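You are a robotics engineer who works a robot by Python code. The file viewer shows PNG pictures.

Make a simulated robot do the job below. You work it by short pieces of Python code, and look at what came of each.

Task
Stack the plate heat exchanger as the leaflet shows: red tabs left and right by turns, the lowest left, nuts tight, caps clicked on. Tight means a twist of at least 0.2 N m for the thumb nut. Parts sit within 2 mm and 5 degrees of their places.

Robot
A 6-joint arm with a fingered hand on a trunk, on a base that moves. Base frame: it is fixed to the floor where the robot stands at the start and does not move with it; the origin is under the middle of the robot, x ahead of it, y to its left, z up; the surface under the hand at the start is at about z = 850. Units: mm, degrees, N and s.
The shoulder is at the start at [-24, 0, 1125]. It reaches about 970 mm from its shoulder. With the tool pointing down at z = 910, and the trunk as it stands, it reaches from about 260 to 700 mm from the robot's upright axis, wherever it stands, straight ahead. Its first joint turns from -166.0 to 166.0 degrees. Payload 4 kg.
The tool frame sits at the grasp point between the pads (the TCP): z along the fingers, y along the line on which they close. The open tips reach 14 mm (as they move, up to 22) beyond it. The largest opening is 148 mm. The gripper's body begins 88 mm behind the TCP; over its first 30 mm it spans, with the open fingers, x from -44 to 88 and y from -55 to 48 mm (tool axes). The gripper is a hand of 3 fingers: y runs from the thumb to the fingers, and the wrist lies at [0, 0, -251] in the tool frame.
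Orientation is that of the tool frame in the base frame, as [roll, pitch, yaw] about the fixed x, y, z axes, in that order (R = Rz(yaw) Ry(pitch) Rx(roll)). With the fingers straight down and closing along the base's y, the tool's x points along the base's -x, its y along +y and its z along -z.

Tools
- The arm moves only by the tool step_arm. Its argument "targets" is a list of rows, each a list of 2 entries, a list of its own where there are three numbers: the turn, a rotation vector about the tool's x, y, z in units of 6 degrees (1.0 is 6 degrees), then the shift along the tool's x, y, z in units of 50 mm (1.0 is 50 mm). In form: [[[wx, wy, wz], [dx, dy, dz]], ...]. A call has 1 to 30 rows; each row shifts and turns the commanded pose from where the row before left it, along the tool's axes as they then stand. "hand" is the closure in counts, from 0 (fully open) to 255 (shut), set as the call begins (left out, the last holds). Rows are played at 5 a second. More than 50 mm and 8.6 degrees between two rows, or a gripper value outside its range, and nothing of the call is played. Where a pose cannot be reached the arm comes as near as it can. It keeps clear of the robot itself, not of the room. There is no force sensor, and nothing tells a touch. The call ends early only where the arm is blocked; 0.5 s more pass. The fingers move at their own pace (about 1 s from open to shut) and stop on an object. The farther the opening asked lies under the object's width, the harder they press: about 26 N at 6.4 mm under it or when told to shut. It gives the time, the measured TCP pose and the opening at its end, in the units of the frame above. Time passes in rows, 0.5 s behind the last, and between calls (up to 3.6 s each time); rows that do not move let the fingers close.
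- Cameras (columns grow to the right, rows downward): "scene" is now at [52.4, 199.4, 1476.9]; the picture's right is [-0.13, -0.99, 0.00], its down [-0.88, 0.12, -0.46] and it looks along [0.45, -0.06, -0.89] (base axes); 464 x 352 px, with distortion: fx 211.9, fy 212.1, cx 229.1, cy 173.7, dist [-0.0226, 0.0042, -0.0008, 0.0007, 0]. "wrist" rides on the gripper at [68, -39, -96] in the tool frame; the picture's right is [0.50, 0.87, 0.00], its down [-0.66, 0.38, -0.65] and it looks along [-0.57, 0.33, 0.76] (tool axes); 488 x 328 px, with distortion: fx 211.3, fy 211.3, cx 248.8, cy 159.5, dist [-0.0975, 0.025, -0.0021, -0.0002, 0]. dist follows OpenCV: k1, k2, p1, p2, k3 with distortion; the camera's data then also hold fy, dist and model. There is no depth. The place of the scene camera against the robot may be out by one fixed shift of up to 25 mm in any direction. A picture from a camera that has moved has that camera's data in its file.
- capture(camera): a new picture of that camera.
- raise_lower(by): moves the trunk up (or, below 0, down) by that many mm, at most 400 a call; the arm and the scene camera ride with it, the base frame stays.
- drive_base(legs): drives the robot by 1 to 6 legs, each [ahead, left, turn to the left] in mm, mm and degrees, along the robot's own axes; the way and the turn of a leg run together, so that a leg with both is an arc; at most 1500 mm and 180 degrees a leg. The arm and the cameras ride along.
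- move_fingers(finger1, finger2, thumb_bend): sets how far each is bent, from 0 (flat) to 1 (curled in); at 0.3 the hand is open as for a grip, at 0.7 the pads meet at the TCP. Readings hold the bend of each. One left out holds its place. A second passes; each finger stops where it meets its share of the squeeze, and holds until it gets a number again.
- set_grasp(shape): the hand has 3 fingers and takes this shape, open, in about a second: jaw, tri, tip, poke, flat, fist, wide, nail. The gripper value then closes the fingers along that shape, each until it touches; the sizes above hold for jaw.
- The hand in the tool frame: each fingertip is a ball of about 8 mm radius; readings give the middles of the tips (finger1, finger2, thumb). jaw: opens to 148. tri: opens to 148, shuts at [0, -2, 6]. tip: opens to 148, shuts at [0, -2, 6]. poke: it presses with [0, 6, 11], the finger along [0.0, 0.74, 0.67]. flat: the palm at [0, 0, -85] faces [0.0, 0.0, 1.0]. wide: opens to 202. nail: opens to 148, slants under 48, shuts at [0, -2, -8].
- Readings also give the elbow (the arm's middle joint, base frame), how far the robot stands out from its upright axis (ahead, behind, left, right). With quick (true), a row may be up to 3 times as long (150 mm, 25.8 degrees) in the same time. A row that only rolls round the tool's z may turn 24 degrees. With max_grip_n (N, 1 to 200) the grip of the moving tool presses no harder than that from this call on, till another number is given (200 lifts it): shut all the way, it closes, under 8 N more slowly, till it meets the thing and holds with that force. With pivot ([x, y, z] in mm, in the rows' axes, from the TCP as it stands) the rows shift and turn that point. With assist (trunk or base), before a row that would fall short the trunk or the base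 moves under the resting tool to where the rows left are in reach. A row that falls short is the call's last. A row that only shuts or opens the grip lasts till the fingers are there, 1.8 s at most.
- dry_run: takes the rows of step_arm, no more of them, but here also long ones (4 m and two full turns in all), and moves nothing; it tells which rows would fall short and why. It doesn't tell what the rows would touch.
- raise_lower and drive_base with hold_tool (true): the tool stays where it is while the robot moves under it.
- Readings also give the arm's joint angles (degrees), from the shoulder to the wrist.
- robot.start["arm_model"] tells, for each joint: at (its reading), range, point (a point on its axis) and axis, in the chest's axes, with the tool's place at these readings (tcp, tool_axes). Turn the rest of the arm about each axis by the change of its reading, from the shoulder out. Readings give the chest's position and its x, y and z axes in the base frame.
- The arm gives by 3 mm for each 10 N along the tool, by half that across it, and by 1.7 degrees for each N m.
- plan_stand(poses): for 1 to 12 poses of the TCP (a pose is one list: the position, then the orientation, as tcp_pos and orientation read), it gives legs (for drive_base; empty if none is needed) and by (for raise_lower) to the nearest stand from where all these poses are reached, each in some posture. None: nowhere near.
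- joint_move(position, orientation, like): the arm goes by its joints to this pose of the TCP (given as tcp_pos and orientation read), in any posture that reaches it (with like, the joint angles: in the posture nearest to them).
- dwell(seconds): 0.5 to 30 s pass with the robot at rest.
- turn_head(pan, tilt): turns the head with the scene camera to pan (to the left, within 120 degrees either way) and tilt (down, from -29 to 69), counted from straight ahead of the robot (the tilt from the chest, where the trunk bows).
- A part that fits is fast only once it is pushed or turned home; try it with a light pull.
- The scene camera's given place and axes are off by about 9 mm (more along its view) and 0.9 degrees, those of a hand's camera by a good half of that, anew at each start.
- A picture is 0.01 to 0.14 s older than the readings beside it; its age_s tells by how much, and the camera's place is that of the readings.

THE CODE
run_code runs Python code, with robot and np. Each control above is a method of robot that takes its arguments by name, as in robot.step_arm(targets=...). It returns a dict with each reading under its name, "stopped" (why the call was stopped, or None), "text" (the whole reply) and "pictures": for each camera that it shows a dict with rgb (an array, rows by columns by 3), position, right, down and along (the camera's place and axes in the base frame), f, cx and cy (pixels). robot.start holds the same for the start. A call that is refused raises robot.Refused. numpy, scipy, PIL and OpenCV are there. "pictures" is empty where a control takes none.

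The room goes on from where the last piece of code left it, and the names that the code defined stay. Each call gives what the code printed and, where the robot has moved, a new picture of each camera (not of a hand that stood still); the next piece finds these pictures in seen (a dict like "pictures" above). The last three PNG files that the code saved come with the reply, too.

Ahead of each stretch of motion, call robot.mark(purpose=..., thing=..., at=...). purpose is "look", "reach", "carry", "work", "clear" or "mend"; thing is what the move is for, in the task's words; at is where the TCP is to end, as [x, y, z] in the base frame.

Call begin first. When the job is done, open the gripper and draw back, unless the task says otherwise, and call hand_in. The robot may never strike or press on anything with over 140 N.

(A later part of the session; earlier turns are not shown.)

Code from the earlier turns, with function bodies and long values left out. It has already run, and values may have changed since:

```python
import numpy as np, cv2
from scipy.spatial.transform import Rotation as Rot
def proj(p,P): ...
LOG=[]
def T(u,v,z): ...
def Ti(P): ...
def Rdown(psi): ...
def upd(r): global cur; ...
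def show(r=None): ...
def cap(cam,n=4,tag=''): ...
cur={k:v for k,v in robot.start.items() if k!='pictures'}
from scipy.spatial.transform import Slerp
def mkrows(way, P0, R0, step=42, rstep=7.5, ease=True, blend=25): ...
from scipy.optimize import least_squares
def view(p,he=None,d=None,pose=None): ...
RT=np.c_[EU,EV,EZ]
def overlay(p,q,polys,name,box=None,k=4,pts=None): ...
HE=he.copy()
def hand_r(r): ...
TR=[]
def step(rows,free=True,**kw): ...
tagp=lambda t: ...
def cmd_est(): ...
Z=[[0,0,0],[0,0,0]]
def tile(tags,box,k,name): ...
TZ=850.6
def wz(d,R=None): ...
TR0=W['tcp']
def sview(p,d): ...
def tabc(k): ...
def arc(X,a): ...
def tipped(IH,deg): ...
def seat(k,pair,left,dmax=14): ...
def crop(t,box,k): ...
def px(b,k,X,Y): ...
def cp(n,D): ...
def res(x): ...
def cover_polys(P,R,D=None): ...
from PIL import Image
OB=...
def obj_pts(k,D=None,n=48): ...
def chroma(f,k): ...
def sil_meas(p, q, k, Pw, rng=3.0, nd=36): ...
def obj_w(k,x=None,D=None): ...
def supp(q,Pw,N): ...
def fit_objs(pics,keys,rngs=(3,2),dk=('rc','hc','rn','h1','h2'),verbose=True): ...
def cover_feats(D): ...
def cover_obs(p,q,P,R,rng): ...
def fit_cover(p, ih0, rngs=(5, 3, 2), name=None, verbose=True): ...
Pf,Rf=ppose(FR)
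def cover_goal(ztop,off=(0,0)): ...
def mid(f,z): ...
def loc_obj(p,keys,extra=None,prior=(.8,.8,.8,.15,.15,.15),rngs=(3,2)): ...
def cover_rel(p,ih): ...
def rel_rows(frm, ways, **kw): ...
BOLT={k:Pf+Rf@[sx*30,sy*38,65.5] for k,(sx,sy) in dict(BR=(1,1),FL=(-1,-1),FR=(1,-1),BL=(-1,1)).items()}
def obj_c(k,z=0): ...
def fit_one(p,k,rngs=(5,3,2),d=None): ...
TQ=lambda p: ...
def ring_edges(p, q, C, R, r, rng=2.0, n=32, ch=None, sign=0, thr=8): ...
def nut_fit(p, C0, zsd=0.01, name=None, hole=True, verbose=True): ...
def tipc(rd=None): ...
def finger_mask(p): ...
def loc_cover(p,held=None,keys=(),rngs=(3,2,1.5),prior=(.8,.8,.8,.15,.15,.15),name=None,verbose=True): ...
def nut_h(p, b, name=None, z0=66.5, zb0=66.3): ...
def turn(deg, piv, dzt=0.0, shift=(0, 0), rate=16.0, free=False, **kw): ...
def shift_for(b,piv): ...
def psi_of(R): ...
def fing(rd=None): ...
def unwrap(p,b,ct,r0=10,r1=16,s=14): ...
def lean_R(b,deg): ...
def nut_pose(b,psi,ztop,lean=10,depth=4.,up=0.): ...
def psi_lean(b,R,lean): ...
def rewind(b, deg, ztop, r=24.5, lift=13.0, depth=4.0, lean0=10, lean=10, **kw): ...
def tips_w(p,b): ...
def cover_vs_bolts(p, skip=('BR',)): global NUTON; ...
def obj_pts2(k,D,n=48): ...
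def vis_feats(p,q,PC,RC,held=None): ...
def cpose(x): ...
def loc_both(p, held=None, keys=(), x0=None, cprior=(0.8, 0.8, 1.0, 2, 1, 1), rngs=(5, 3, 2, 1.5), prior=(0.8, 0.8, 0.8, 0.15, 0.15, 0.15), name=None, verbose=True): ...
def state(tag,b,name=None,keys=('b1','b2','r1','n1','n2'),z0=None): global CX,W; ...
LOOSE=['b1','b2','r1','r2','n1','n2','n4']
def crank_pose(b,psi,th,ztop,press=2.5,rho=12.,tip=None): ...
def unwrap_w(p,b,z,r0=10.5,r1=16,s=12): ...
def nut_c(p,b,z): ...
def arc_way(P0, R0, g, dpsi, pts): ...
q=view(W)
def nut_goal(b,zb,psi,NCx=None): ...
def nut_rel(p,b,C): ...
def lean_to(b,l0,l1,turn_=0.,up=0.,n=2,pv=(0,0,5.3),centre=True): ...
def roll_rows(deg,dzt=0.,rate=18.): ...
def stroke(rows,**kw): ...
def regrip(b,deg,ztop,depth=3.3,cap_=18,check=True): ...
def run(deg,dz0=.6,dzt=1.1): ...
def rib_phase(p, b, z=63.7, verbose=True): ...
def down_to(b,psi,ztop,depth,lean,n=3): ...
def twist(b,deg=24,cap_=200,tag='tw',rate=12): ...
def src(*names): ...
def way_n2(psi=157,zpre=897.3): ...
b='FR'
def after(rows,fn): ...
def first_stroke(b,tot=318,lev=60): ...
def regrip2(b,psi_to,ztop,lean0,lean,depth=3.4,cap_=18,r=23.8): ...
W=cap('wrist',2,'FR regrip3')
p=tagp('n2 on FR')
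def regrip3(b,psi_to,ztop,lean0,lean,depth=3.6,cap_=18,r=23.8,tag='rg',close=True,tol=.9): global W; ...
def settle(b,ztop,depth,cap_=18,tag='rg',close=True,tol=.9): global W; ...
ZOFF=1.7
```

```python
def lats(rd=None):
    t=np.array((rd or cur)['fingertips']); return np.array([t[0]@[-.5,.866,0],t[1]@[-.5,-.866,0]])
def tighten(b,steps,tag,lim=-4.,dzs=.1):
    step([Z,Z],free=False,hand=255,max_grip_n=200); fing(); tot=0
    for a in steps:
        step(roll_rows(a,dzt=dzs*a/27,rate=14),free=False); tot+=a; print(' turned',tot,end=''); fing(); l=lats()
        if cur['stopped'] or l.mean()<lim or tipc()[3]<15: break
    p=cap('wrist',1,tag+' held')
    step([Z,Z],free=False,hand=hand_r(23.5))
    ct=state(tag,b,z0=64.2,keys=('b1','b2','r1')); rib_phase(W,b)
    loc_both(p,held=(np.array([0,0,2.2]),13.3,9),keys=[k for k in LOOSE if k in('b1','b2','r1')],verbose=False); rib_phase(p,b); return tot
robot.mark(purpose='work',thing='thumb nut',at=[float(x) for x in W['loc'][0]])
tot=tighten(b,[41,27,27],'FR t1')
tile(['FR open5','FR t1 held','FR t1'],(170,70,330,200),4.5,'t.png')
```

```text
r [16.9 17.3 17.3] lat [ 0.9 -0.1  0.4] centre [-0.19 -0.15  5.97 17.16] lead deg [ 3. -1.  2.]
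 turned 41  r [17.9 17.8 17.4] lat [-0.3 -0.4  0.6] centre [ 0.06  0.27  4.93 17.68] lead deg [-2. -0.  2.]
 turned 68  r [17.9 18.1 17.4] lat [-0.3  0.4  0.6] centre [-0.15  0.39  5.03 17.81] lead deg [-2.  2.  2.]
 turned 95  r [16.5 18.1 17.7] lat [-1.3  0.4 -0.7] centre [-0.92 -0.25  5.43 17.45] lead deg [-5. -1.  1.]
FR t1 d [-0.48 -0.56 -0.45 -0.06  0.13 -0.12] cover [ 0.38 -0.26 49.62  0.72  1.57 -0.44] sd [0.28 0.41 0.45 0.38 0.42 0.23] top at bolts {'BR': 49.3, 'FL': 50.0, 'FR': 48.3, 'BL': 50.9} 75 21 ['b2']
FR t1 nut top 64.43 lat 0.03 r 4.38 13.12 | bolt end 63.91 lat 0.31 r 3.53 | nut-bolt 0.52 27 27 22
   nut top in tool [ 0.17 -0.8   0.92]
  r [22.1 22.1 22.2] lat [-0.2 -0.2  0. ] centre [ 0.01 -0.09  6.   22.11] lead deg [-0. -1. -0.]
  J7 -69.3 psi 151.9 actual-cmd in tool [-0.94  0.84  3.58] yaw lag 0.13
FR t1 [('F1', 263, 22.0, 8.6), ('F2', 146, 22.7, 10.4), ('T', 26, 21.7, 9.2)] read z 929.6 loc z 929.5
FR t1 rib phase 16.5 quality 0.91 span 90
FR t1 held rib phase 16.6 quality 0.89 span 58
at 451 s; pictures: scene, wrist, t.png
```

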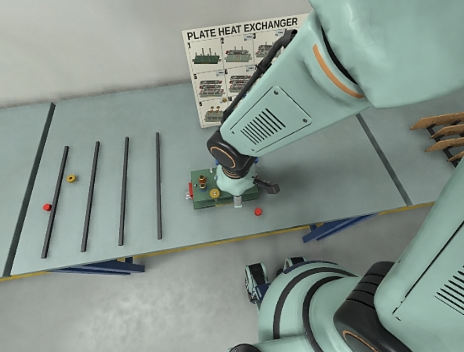

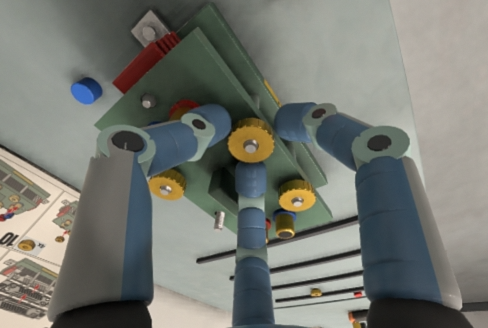

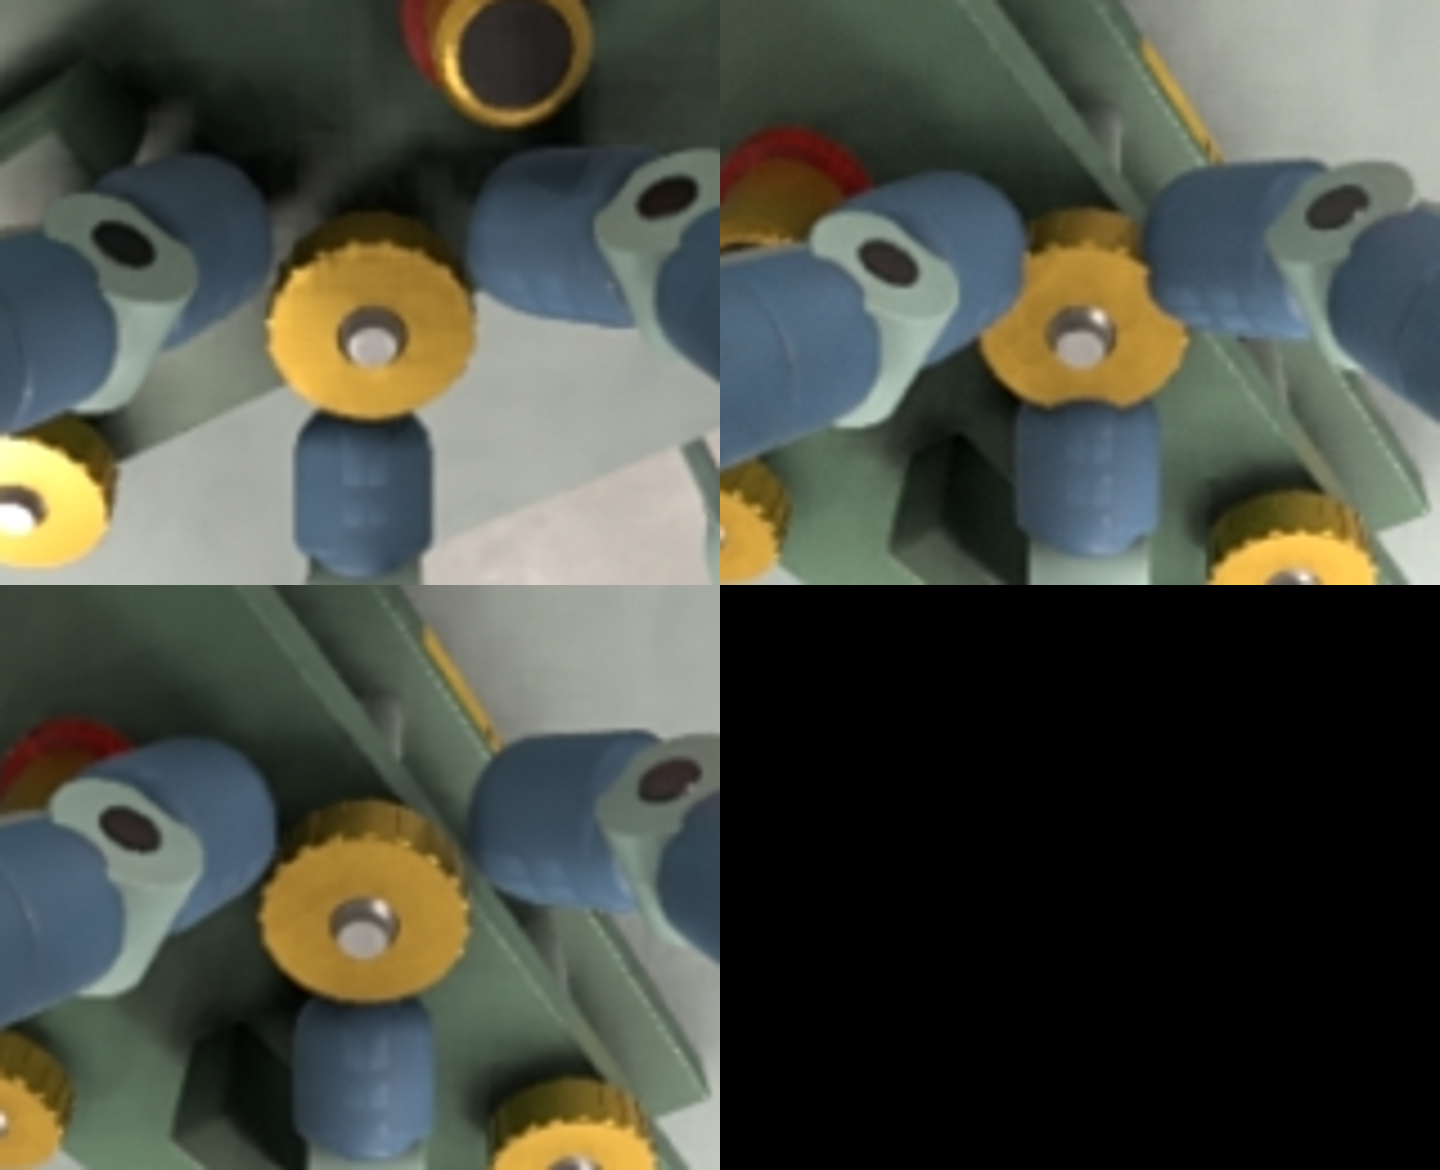

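```python
loc_both(W,held=(np.array([0,0,2.2]),13.3,9),keys=['b2'],name='o.png',cprior=(.5,.5,.5,.5,.5,.3))
nut_h(W,b,name='t.png',z0=66.8)
```

```text
FR t1 d [-0.6  -0.76 -0.53 -0.05  0.1  -0.11] cover [ 0.25  0.64 50.04 -0.43  0.66  0.01] sd [0.24 0.31 0.33 0.26 0.31 0.16] top at bolts {'BR': 49.4, 'FL': 50.7, 'FR': 50.0, 'BL': 50.1} 76 25 ['b2']
FR t1 nut top 64.08 lat 0.15 r 4.39 13.16 | bolt end 67.03 lat 0.13 r 2.97 | nut-bolt -2.96 29 27 32
   nut top in tool [-0.01 -0.68  1.2 ]
at 451 s; pictures: o.png, t.png
```

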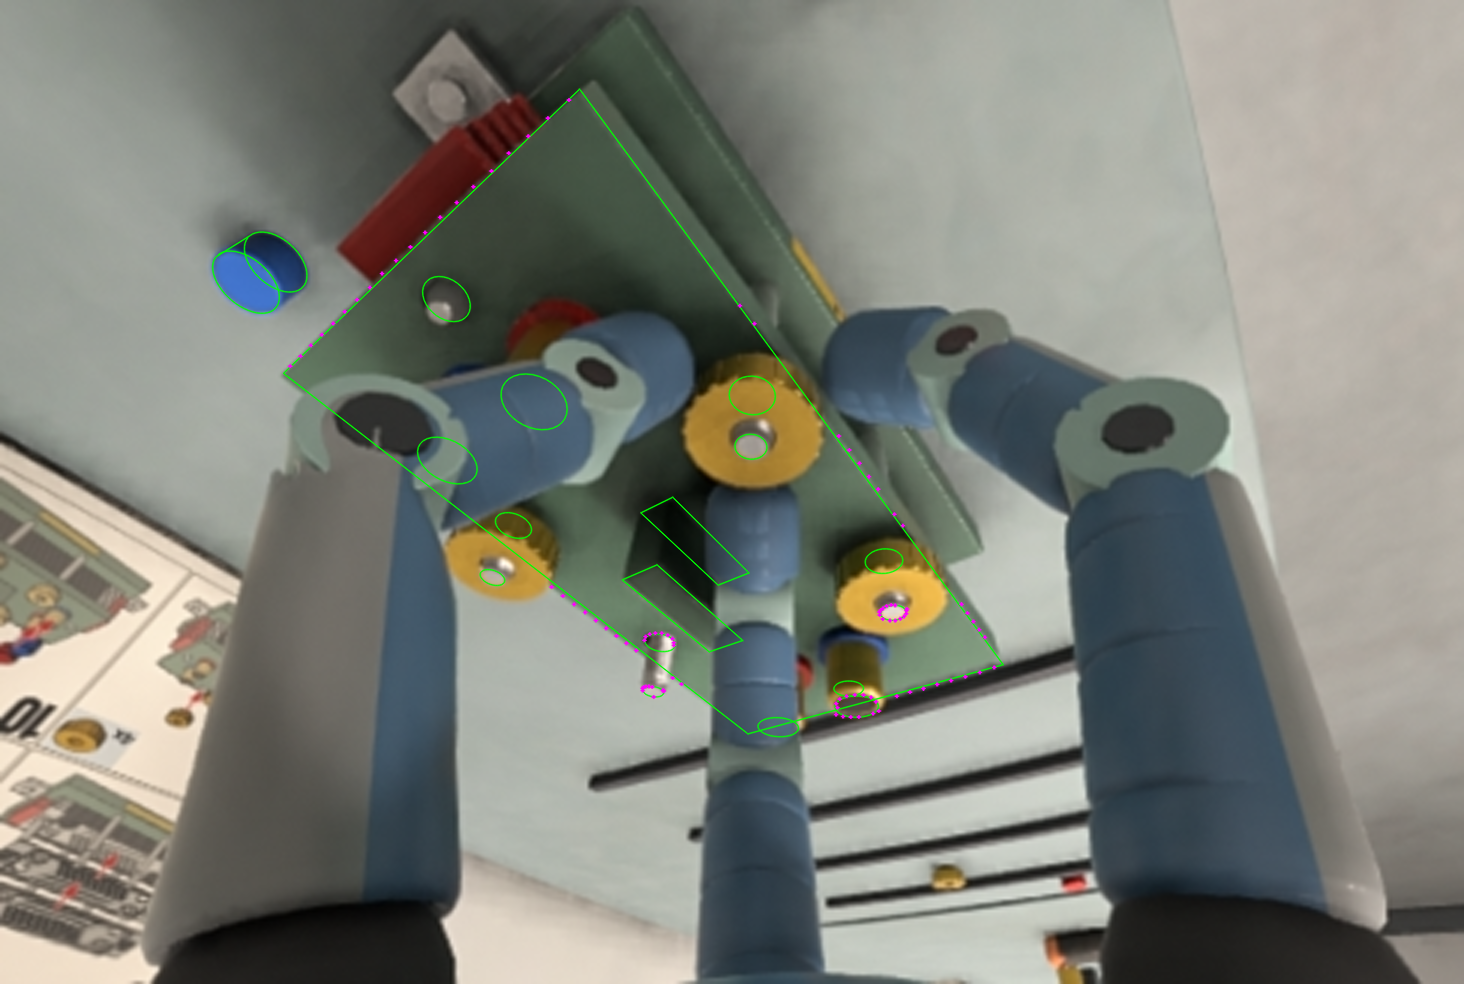

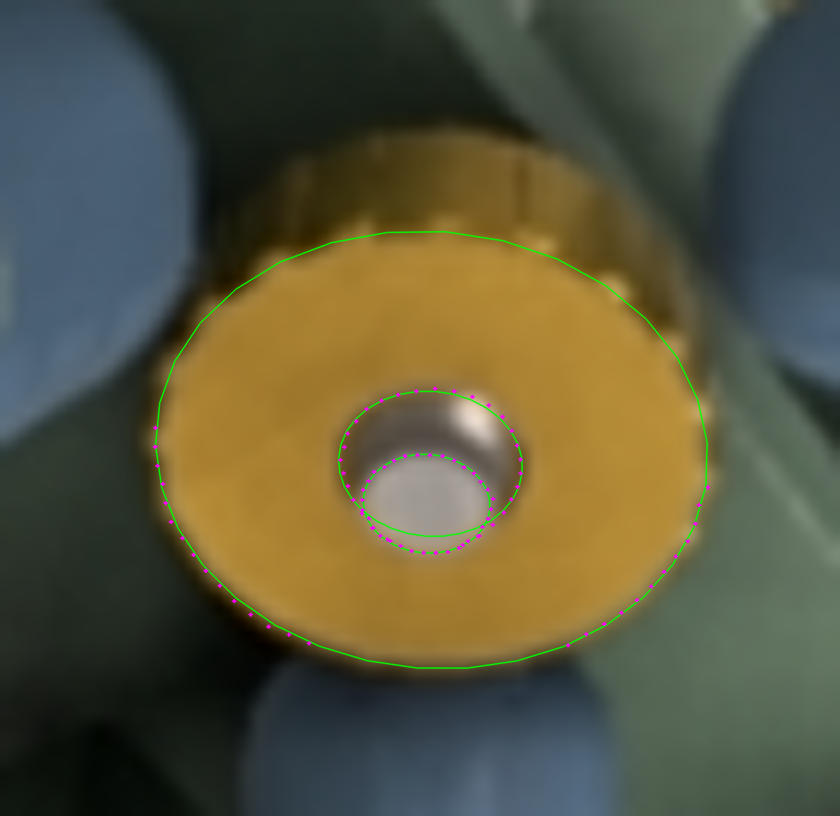

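```python
def rebase(p=None):
    global TR0,ZOFF
    p=p or W; P,R=cmd_est(); TR.clear(); TR0=(p['loc'][0].copy(),R); ZOFF=0.
rebase()
regrip3(b,247,63.9,4,4,depth=3.3,tag='FR rg6',close=False); rib_phase(W,b); nut_h(W,b,z0=66.8)
tot=tighten(b,[24,24,24,20],'FR t2'); nut_h(W,b,z0=66.8)
tile(['FR rg6','FR t2 held','FR t2'],(170,70,330,200),4.5,'t.png')
```

```text
rewind 95.0
FR rg6 [('F1', 358, 22.9, 12.6), ('F2', 243, 22.1, 10.5), ('T', 118, 21.3, 10.9)] read z 931.8 loc z 931.4
  to go (u,v,z) [-0.87  0.56 -1.01] cmd z 930.6 J7 -164.1
  corrected; read z 931.2
FR rg6 rib phase 16.9 quality 0.90 span 90
FR rg6 nut top 63.63 lat -0.19 r 4.43 13.06 | bolt end 66.48 lat -0.12 r 2.97 | nut-bolt -2.85 32 28 32
   nut top in tool [-0.45 -1.16  3.58]
  r [17.4 18.4 17.1] lat [-0.4 -1.5  0.2] centre [-0.56  0.57  5.43 17.69] lead deg [-4. -4.  2.]
 turned 24  r [18.3 16.1 17.1] lat [-2.3 -4.2  0.2] centre [ 1.15  0.2   5.43 17.32] lead deg [ -6. -12.  -3.]
 turned 48  r [19.  13.7 16.4] lat [-3.   6.2  0.7] centre [ 2.1   0.57  4.17 17.02] lead deg [-8. 27. -5.]
 turned 72  r [19.3 14.7 14.9] lat [-6.8  0.5  0.1] centre [ 3.22  1.81  4.83 17.  ] lead deg [-23.  13. -11.]
 turned 92  r [14.9 15.5 13.1] lat [-7.7  4.3  0. ] centre [ 0.62  3.13  4.13 16.25] lead deg [-38.  27.  -2.]
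FR t2 d [-0.54 -0.27 -0.86 -0.05  0.11 -0.08] cover [ 0.56 -0.53 49.69  0.41  1.71 -0.37] sd [0.28 0.37 0.46 0.36 0.42 0.21] top at bolts {'BR': 49.1, 'FL': 50.3, 'FR': 48.5, 'BL': 50.9} 77 24 ['b2']
FR t2 nut top 63.91 lat 0.17 r 4.39 13.20 | bolt end 67.00 lat 0.18 r 2.94 | nut-bolt -3.09 28 25 32
   nut top in tool [ 1.21 -0.37  2.5 ]
  r [20.5 20.  19.2] lat [-7.8  4.8  0.3] centre [ 0.79  1.69  3.77 20.89] lead deg [-25.  19.  -1.]
  J7 -72.0 psi 154.9 actual-cmd in tool [-0.41 -0.22 -1.37] yaw lag -0.07
FR t2 [('F1', 287, 20.8, 11.7), ('F2', 134, 21.8, 12.6), ('T', 30, 18.7, 14.5)] read z 932.1 loc z 930.6
FR t2 rib phase 12.0 quality 0.88 span 61
FR t2 held rib phase 12.3 quality 1.00 span 22
FR t2 nut top 63.92 lat 0.16 r 4.38 13.20 | bolt end 67.01 lat 0.18 r 2.94 | nut-bolt -3.09 28 25 32
   nut top in tool [ 1.2  -0.38  2.5 ]
at 459 s; pictures: scene, wrist, t.png
```

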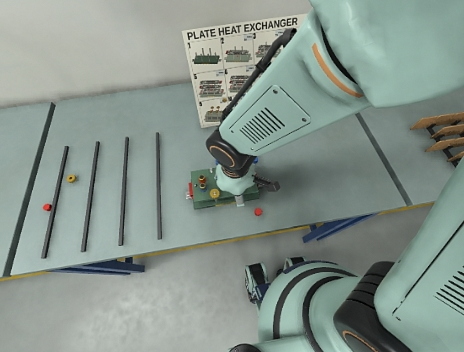

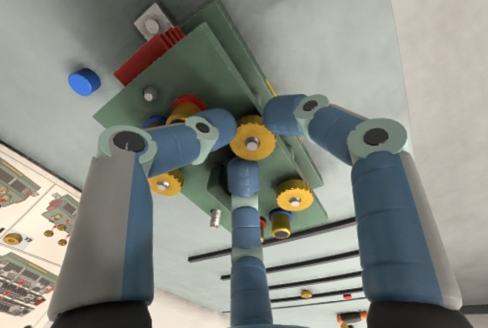

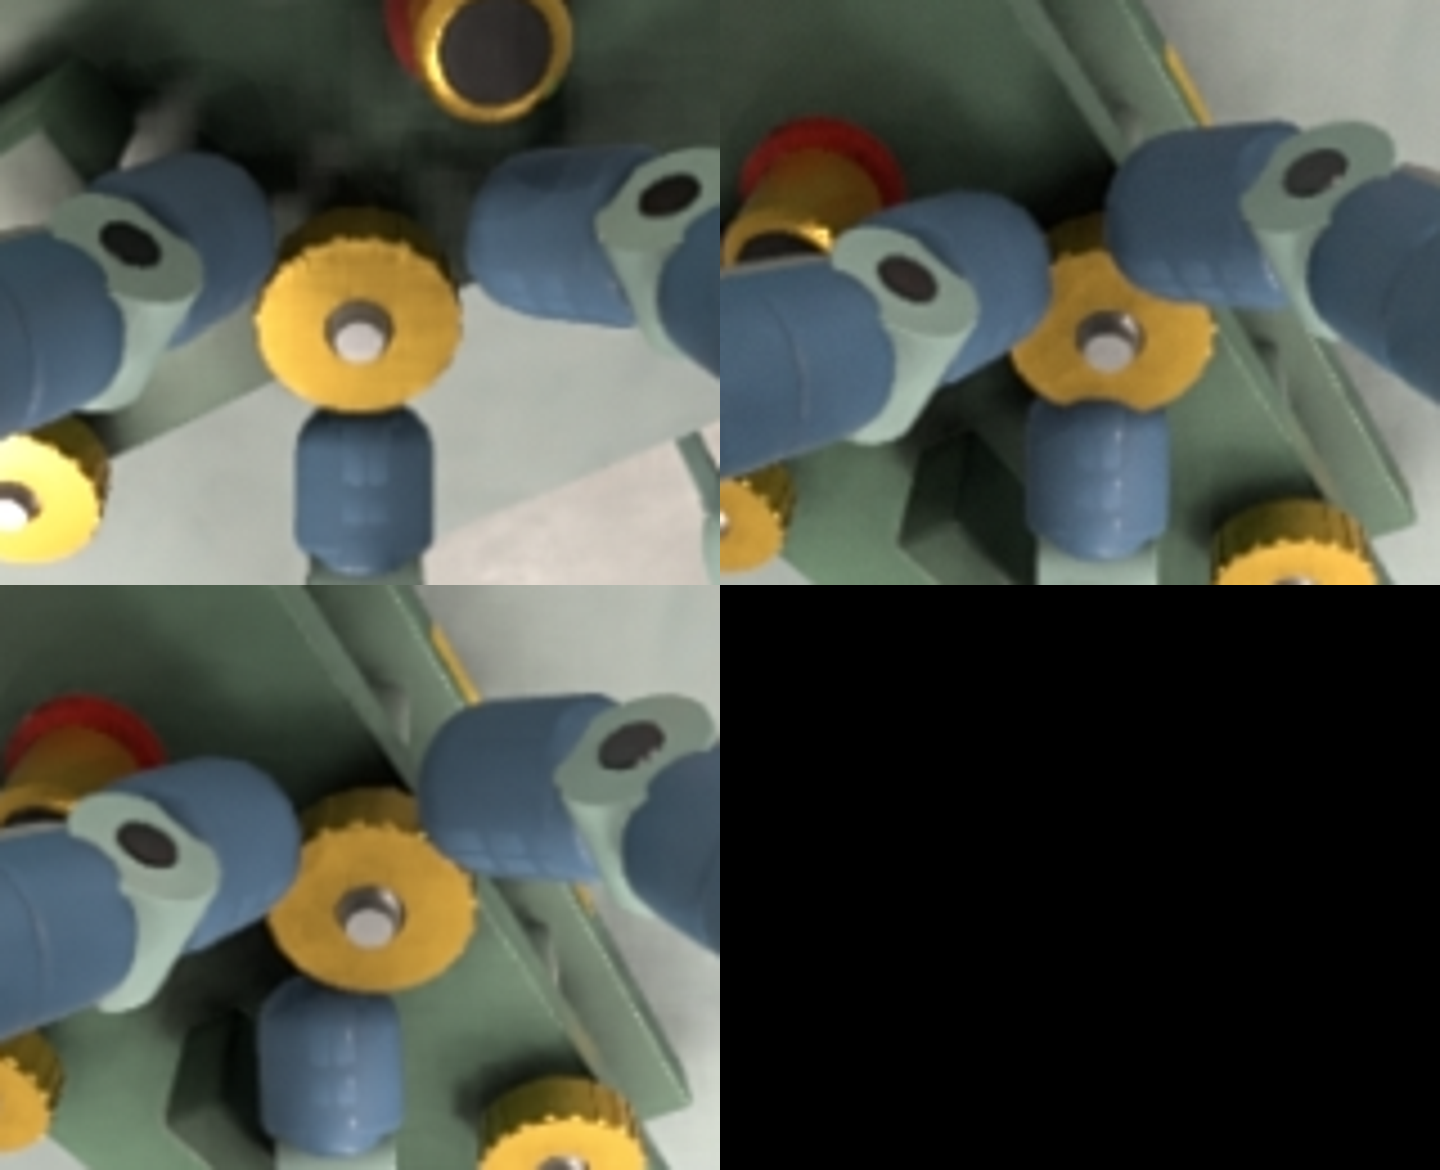

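```python
rebase(); P0,R0=cmd_est()
Rg=Rdown(150)
ways=[(P0+[0,0,7],R0),(P0+[0,0,22],R0),(P0+[0,0,40],Slerp([0,1],Rot.from_matrix([R0,Rg]))(.6).as_matrix()),(P0+[0,0,50],Rg)]
robot.mark(purpose='clear',thing='thumb nut',at=[float(x) for x in ways[-1][0]])
step(rel_rows((P0,R0),ways)); show(); fing()
W=cap('wrist',4,'above FR'); loc_both(W,keys=['b2','r1'],name='o.png')
robot.mark(purpose='reach',thing='thumb nut',at=[float(x) for x in obj_c('n4',16.7)])
r=upd(robot.drive_base(legs=[[-20,305,0]])); show(); print(Ti(np.r_[cur['robot x, y, heading'][:2],0]))
S=cap('scene',4,'stand3 S'); W=cap('wrist',4,'stand3 W'); view(W); TR.clear(); TR0=W['tcp']
```

```text
t 460.5 stopped None tcp [423.9, -28.1, 981.6] uvz [ 184.5 -134.2  981.6] ori [-179.8, -0.1, -120.1] w 30.3 jaw bend [0.62, 0.62, 0.62] 
 tips [[20.4, 11.1, 6.3], [-19.4, 11.1, 6.4], [0.4, -21.7, 4.6]] 
 q [-29.9, 4.8, 0.0, 131.5, -6.3, 37.4, -79.0] base [295.4, -328.7, 36.5] chest [252.6, -360.3, 1130.5]
  r [23.2 22.4 21.7] lat [-0.6  0.1  0.4] centre [ 0.5   0.74  5.77 22.44] lead deg [-2.  2. -0.]
above FR d [-0.37  0.65  0.31  0.05  0.    0.04] cover [ 0.54  0.38 49.91 -0.25 -0.06 -0.04] sd [0.24 0.32 0.44 0.28 0.22 0.18] top at bolts {'BR': 49.8, 'FL': 50.0, 'FR': 50.1, 'BL': 49.7} 91 38 ['b2']
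t 463.9 stopped None tcp [228.5, 204.4, 980.9] uvz [-118.8 -150.3  980.9] ori [-179.9, 0.0, -119.9] w 30.6 jaw bend [0.62, 0.62, 0.62] 
 tips [[20.4, 11.1, 6.3], [-19.4, 11.1, 6.4], [0.4, -21.7, 4.6]] 
 q [-29.8, 4.9, 0.0, 131.4, -6.3, 37.4, -79.1] base [100.7, -99.0, 36.7] chest [56.8, -129.4, 1128.4]
[  46.63248061 -434.94701028    0.        ]
at 464 s; pictures: scene, wrist, o.png
```

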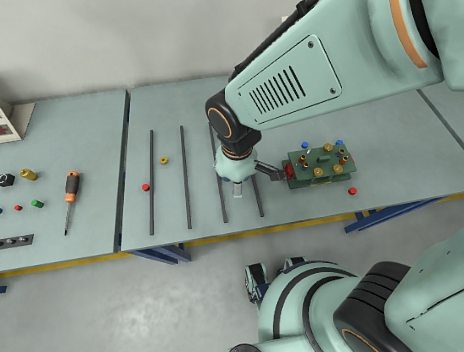

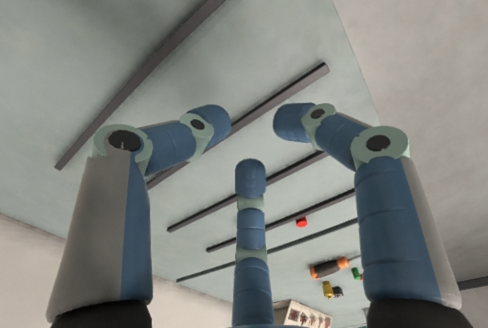

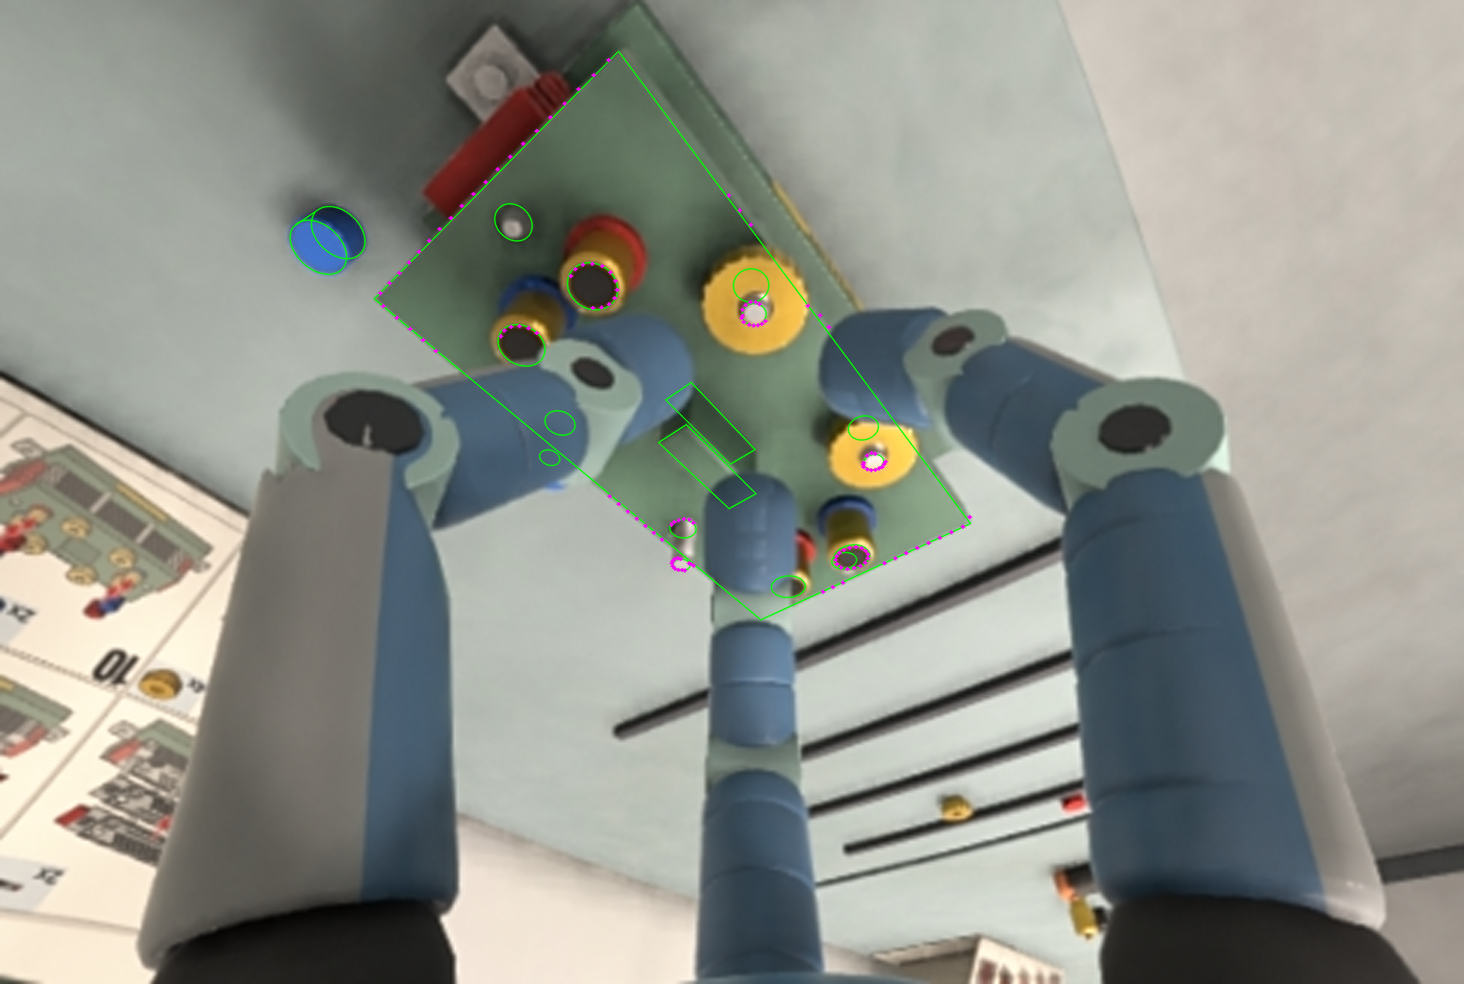

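```python
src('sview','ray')
q=sview(S) if 'sview' in globals() else S
def blob_xy(p,q,k,uv0,z=9,rad=6):
    c=proj(q,T(uv0[0],uv0[1],TZ+z)); f=p['rgbf']; ch=chroma(f,k[0]); yy,xx=np.mgrid[:f.shape[0],:f.shape[1]]
    for _ in range(3):
        w=np.clip(ch-.2,0,.3)*(np.hypot(xx-c[0],yy-c[1])<rad+2); c=np.array([(w*xx).sum(),(w*yy).sum()])/w.sum()
    s=least_squares(lambda x:proj(q,T(x[0],x[1],TZ+z))-c,np.array(uv0,float)); return s.x
for k in ('n4','r2','r1','b1','b2'): print(k,blob_xy(S,q,k,OB[k]).round(1),np.round(OB[k],1))
Image.fromarray(S['rgb']).crop((100,100,380,240)).resize((1400,700),Image.BICUBIC).save('s.png')
```

```text
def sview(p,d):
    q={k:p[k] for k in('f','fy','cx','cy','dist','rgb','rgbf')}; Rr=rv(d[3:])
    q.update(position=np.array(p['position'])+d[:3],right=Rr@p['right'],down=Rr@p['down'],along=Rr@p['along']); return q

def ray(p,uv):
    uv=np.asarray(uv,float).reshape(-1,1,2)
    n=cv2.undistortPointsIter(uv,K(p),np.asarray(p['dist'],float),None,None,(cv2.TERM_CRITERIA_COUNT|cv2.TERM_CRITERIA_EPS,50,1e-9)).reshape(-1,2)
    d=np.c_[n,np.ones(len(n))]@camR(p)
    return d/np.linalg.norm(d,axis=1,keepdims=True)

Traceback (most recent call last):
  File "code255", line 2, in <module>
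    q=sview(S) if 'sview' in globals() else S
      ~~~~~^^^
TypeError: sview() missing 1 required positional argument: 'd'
at 464 s; pictures: none, as the robot has not moved
```

```python
def blob_px(p,q,k,X,rad=5):
    c=proj(q,X); f=p['rgbf']; ch=chroma(f,k[0]); yy,xx=np.mgrid[:f.shape[0],:f.shape[1]]
    for _ in range(4):
        w=np.clip(ch-.3,0,.3)*(np.hypot(xx-c[0],yy-c[1])<rad+2); c=np.array([(w*xx).sum(),(w*yy).sum()])/w.sum()
    return c
q0=sview(S,np.zeros(6))
kn=[(k,obj_c(k,8)) for k in('r1','b1','b2')]+[('n',np.r_[BOLT[k][:2],Pf[2]+60]) for k in('FL','FR','BR')]
px=[blob_px(S,q0,k,X) for k,X in kn]
s=least_squares(lambda d:np.r_[((proj(sview(S,d),np.array([X for k,X in kn]))-px)/.5).ravel(),d[:3]/12,d[3:]/.9],np.zeros(6)); print(s.x.round(1),s.fun[:12].round(1))
q=sview(S,s.x)
for k in('n4','r2'):
    c=blob_px(S,q,k,obj_c(k,8)); print(k,least_squares(lambda x:proj(q,T(x[0],x[1],TZ+8))-c,np.array(OB[k],float)).x.round(1),OB[k])
Image.fromarray(S['rgb']).crop((100,100,380,240)).resize((1400,700),Image.BICUBIC).save('s.png')
```

```text
[ 0.5  9.1 -7.3  0.6  0.9 -0.6] [ 0.2 -0.3  0.1 -0.3  0.1  1.3  0.1 -0.3 -0.6  0.7  0.2 -1.1]
n4 [-334.5   18.4] [-341, 23]
r2 [-392.4  -72. ] [-395, -67]
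at 464 s; pictures: s.png
```

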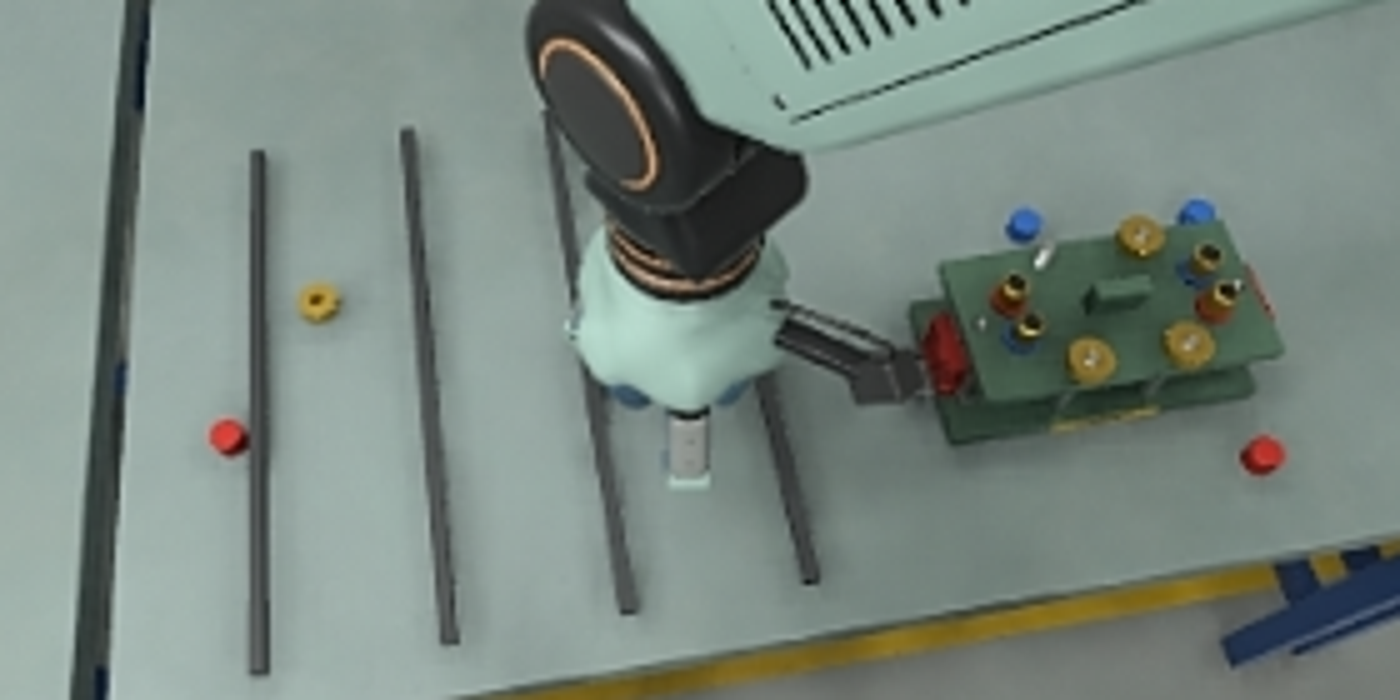

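```python
OB['n4']=[-338,21]; OB['r2']=[-394,-69]; gn=obj_c('n4'); P0,R0=cmd_est()
g=(np.r_[gn[:2],899.3],Rdown(130))
way=[(P0+(g[0]-P0)*[.85,.85,0]+[0,0,-42],Rdown(132)),g]
rows=mkrows(way,P0,R0,45,7.5); d=robot.dry_run(targets=rows+[wz(-32,g[1])])['text']; print(len(rows),d[:100])
if d.startswith('every'):
    robot.mark(purpose='reach',thing='thumb nut',at=[float(x) for x in np.r_[gn[:2],867.3]])
    step(rows,hand=186); show()
    W=cap('wrist',4,'pre n4'); x,X=fit_one(W,'n4',rngs=(9,5,3,2))
    overlay(W,view(W,HE),[obj_w('n4',x),obj_w('r2')],'o.png',k=3,pts=X)
```

```text
8 every row is in reach
fingertips at the last pose, as now bent (base frame): [[211.0, 477.0, 861.0],
t 466.0 stopped None tcp [234.1, 483.0, 897.0] uvz [-337.9   21.8  897. ] ori [-179.8, 0.0, -139.9] w 41.8 jaw bend [0.59, 0.59, 0.58] 
 tips [[25.4, 14.2, 5.4], [-23.8, 14.4, 5.8], [0.2, -28.4, 5.6]] 
 q [-39.4, 45.8, 0.0, 75.7, -6.0, 52.9, -50.8] base [100.5, -98.8, 36.7] chest [56.8, -129.2, 1128.4]
n4 [-334.61   20.72] was [-338   21] n 36 bias 0.26
at 466 s; pictures: scene, wrist, o.png
```

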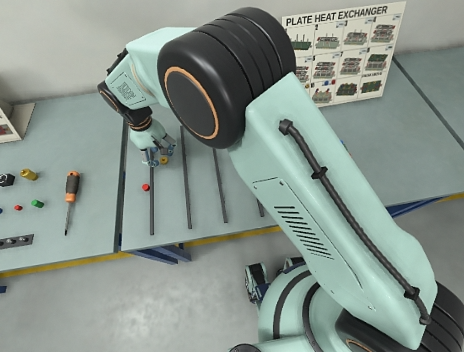

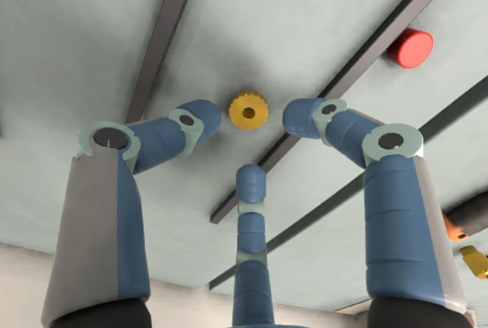

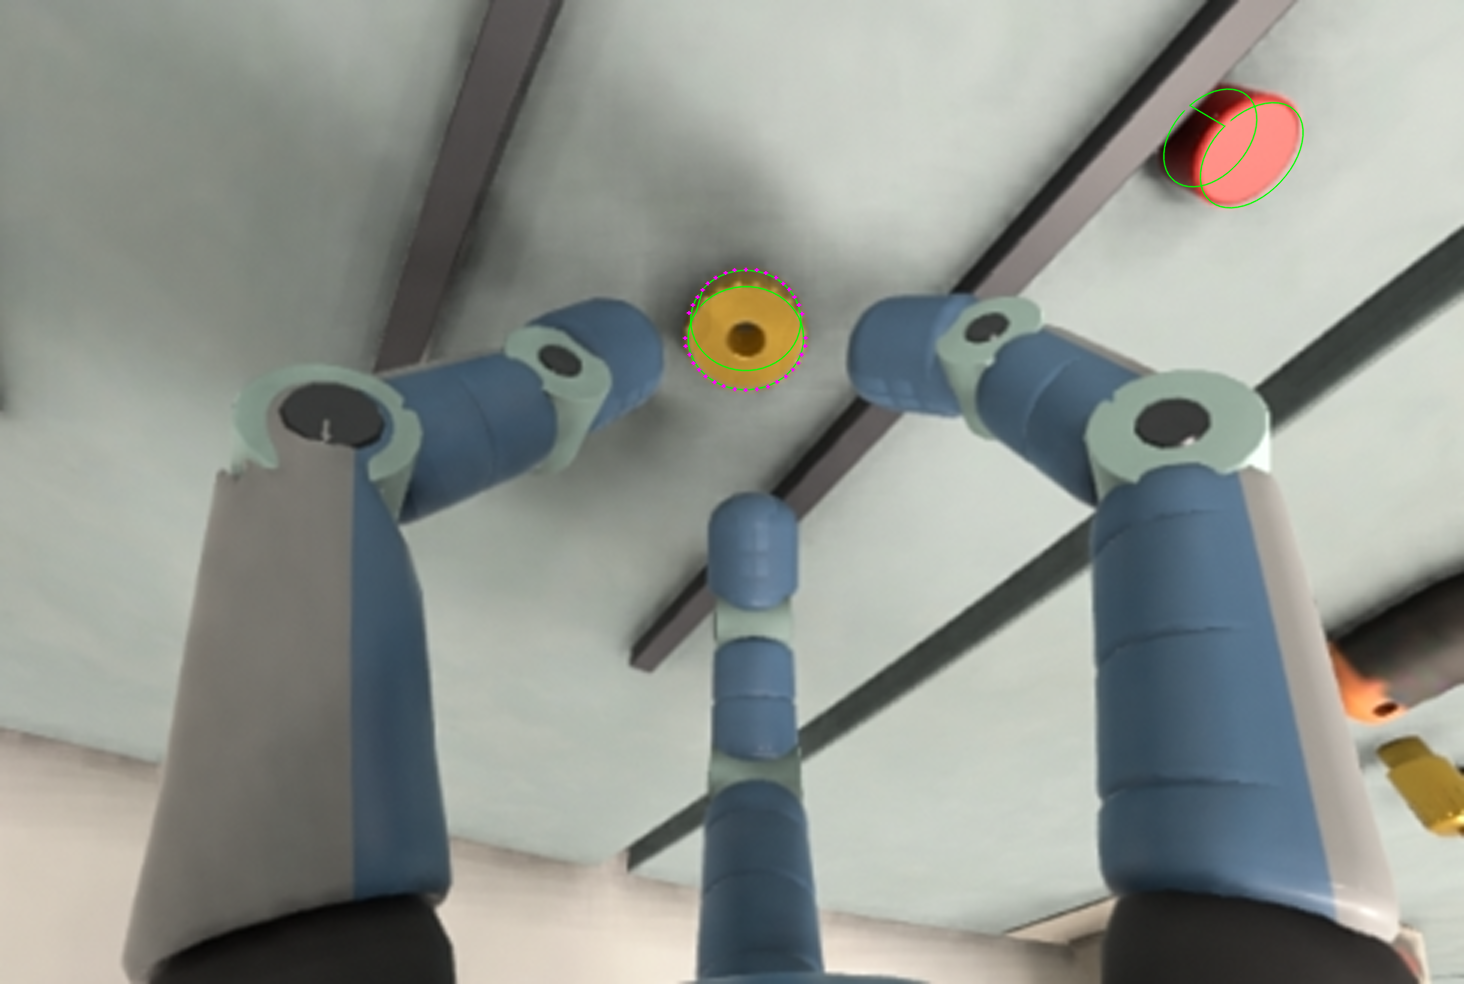

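```python
OB['n4']=list(x); x2,_=fit_one(W,'r2',rngs=(5,3,2)); OB['r2']=list(x2); Wn4=W
gn=obj_c('n4'); Pm,Rm=W['tcp']; print(Pm); Rg=Rdown(130)
rows=rel_rows((Pm,Rm),[(np.r_[gn[:2],885],Rg),(np.r_[gn[:2],872],Rg),(np.r_[gn[:2],867.2],Rg)])
step(rows); show()
step([Z,Z],free=False,hand=255,max_grip_n=18); fing()
W=cap('wrist',4,'grip n4'); view(W); C=nut_fit(W,[0,0,2.3],zsd=1.,name='o.png')
```

```text
r2 [-395.09  -70.09] was [-394  -69] n 11 bias -0.04
[234.64915815 483.57232185 897.50375891]
t 467.0 stopped None tcp [234.9, 478.1, 867.3] uvz [-333.5   19.5  867.3] ori [-179.9, 0.1, -139.9] w 41.8 jaw bend [0.59, 0.59, 0.58] 
 tips [[25.4, 14.2, 5.4], [-23.8, 14.4, 5.8], [0.2, -28.4, 5.6]] 
 q [-39.1, 47.7, 0.0, 77.5, -6.3, 49.1, -50.7] base [100.6, -98.8, 36.7] chest [56.8, -129.2, 1128.4]
  r [18.2 16.8 18. ] lat [ 0.3 -1.3  0. ] centre [ 0.78 -0.34  5.07 17.68] lead deg [ 3. -4. -3.]
grip n4 nut top in tool [ 0.5  -0.94  2.55  4.35 13.14] 32 24
at 469 s; pictures: scene, wrist, o.png
```

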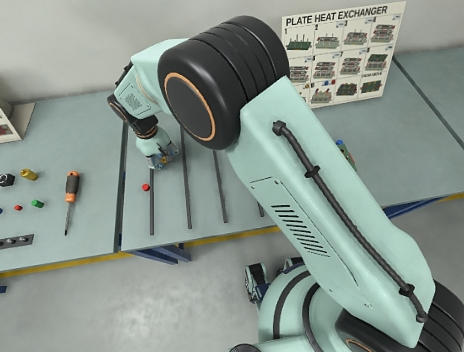

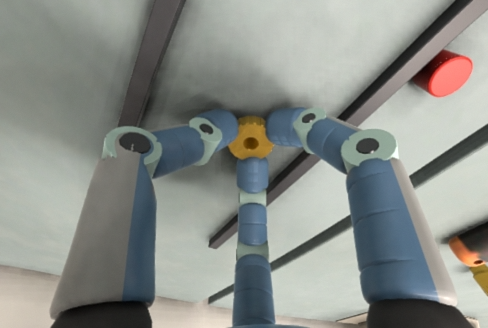

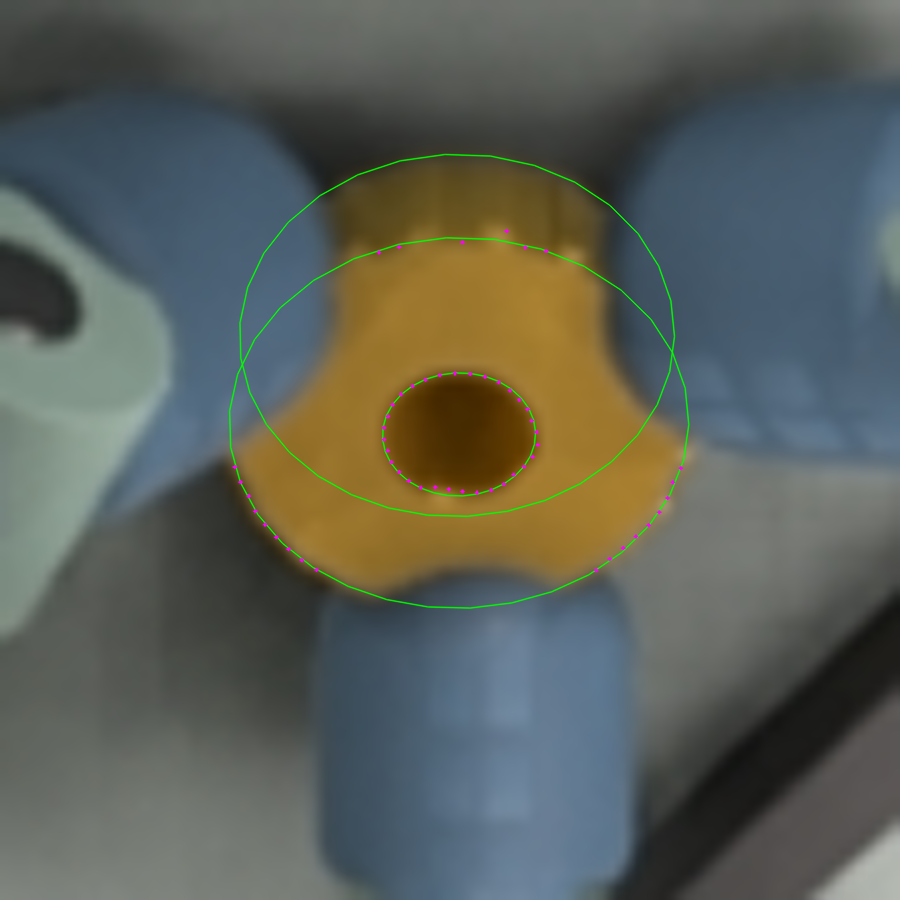

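```python
NC=C.copy(); LOOSE.remove('n4'); Pm,Rm=W['tcp']
b='BL'; psi0=195; g=nut_goal(b,3.5,psi0)
pts=[(0,874,.0),(0.005,890,.04),(0.04,912,.12),(0.11,932,.2),(0.2,948,.28),(0.3,958,.36),(0.4,964,.44),(0.5,967,.52),(0.6,968,.6),(0.7,968,.68),(0.8,968,.76),(0.88,967,.84),(0.945,965,.9),(0.985,961,.96),(1,955,.99),(1,g[0][2],1)]
ways=arc_way(Pm,Rm,g,psi0-psi_of(Rm)%360,pts); rows=rel_rows((Pm,Rm),ways); print([round(float(np.linalg.norm(r[1])*50),1) for r in rows])
d=robot.dry_run(targets=rows)['text']; print(d[:200])
if d.startswith('every'):
    robot.mark(purpose='carry',thing='thumb nut',at=[float(x) for x in g[0]])
    step(rows); show(); fing()
    W=cap('wrist',4,'n4 over BL'); C=nut_fit(W,NC,zsd=.5); loc_both(W,held=(C,13.3,9),keys=['b1','b2','r1'],name='o.png',prior=(2,2,1.5,.25,.25,.25),rngs=(7,5,3,2,1.5),cprior=(.4,.4,.4,.4,.3,.2)); nut_rel(W,b,C)
```

```text
[6.3, 16.2, 27.3, 38.1, 44.7, 47.4, 46.7, 46.4, 46.3, 46.3, 46.3, 37.1, 30.2, 19.0, 9.2, 4.3]
every row is in reach
fingertips at the last pose, as now bent (base frame): [[440.0, 48.0, 945.0], [432.0, 76.0, 946.0], [462.0, 69.0, 945.0]]
t 472.3 stopped None tcp [444.6, 64.2, 950.5] uvz [123.3 -62.1 950.5] ori [179.7, -0.2, -75.2] w 22.7 jaw bend [0.66, 0.66, 0.63] 
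 tips [[14.1, 7.8, 4.7], [-14.9, 7.4, 4.4], [0.0, -18.0, 5.2]] 
 q [10.9, 14.2, 0.0, 122.6, 2.3, 36.1, -171.0] base [100.5, -98.8, 36.7] chest [56.8, -129.0, 1128.4]
  r [16.1 16.6 18. ] lat [-0.3  1.   0. ] centre [-0.28 -1.09  4.77 16.91] lead deg [ 2. -0.  1.]
n4 over BL nut top in tool [-0.22 -1.96  2.76  4.29 12.98] 32 18
n4 over BL d [-0.03 -0.44 -0.31 -0.18  0.17  0.01] cover [ 0.72  0.8  49.7  -0.2   0.01 -0.  ] sd [0.28 0.21 0.32 0.29 0.23 0.15] top at bolts {'BR': 49.6, 'FL': 49.8, 'FR': 49.8, 'BL': 49.6} 49 27 ['b1']
nut underside from bolt end (u,v,z) [-0.7  -2.14  3.04] tilt [ 0.07 -0.53]
at 472 s; pictures: scene, wrist, o.png
```

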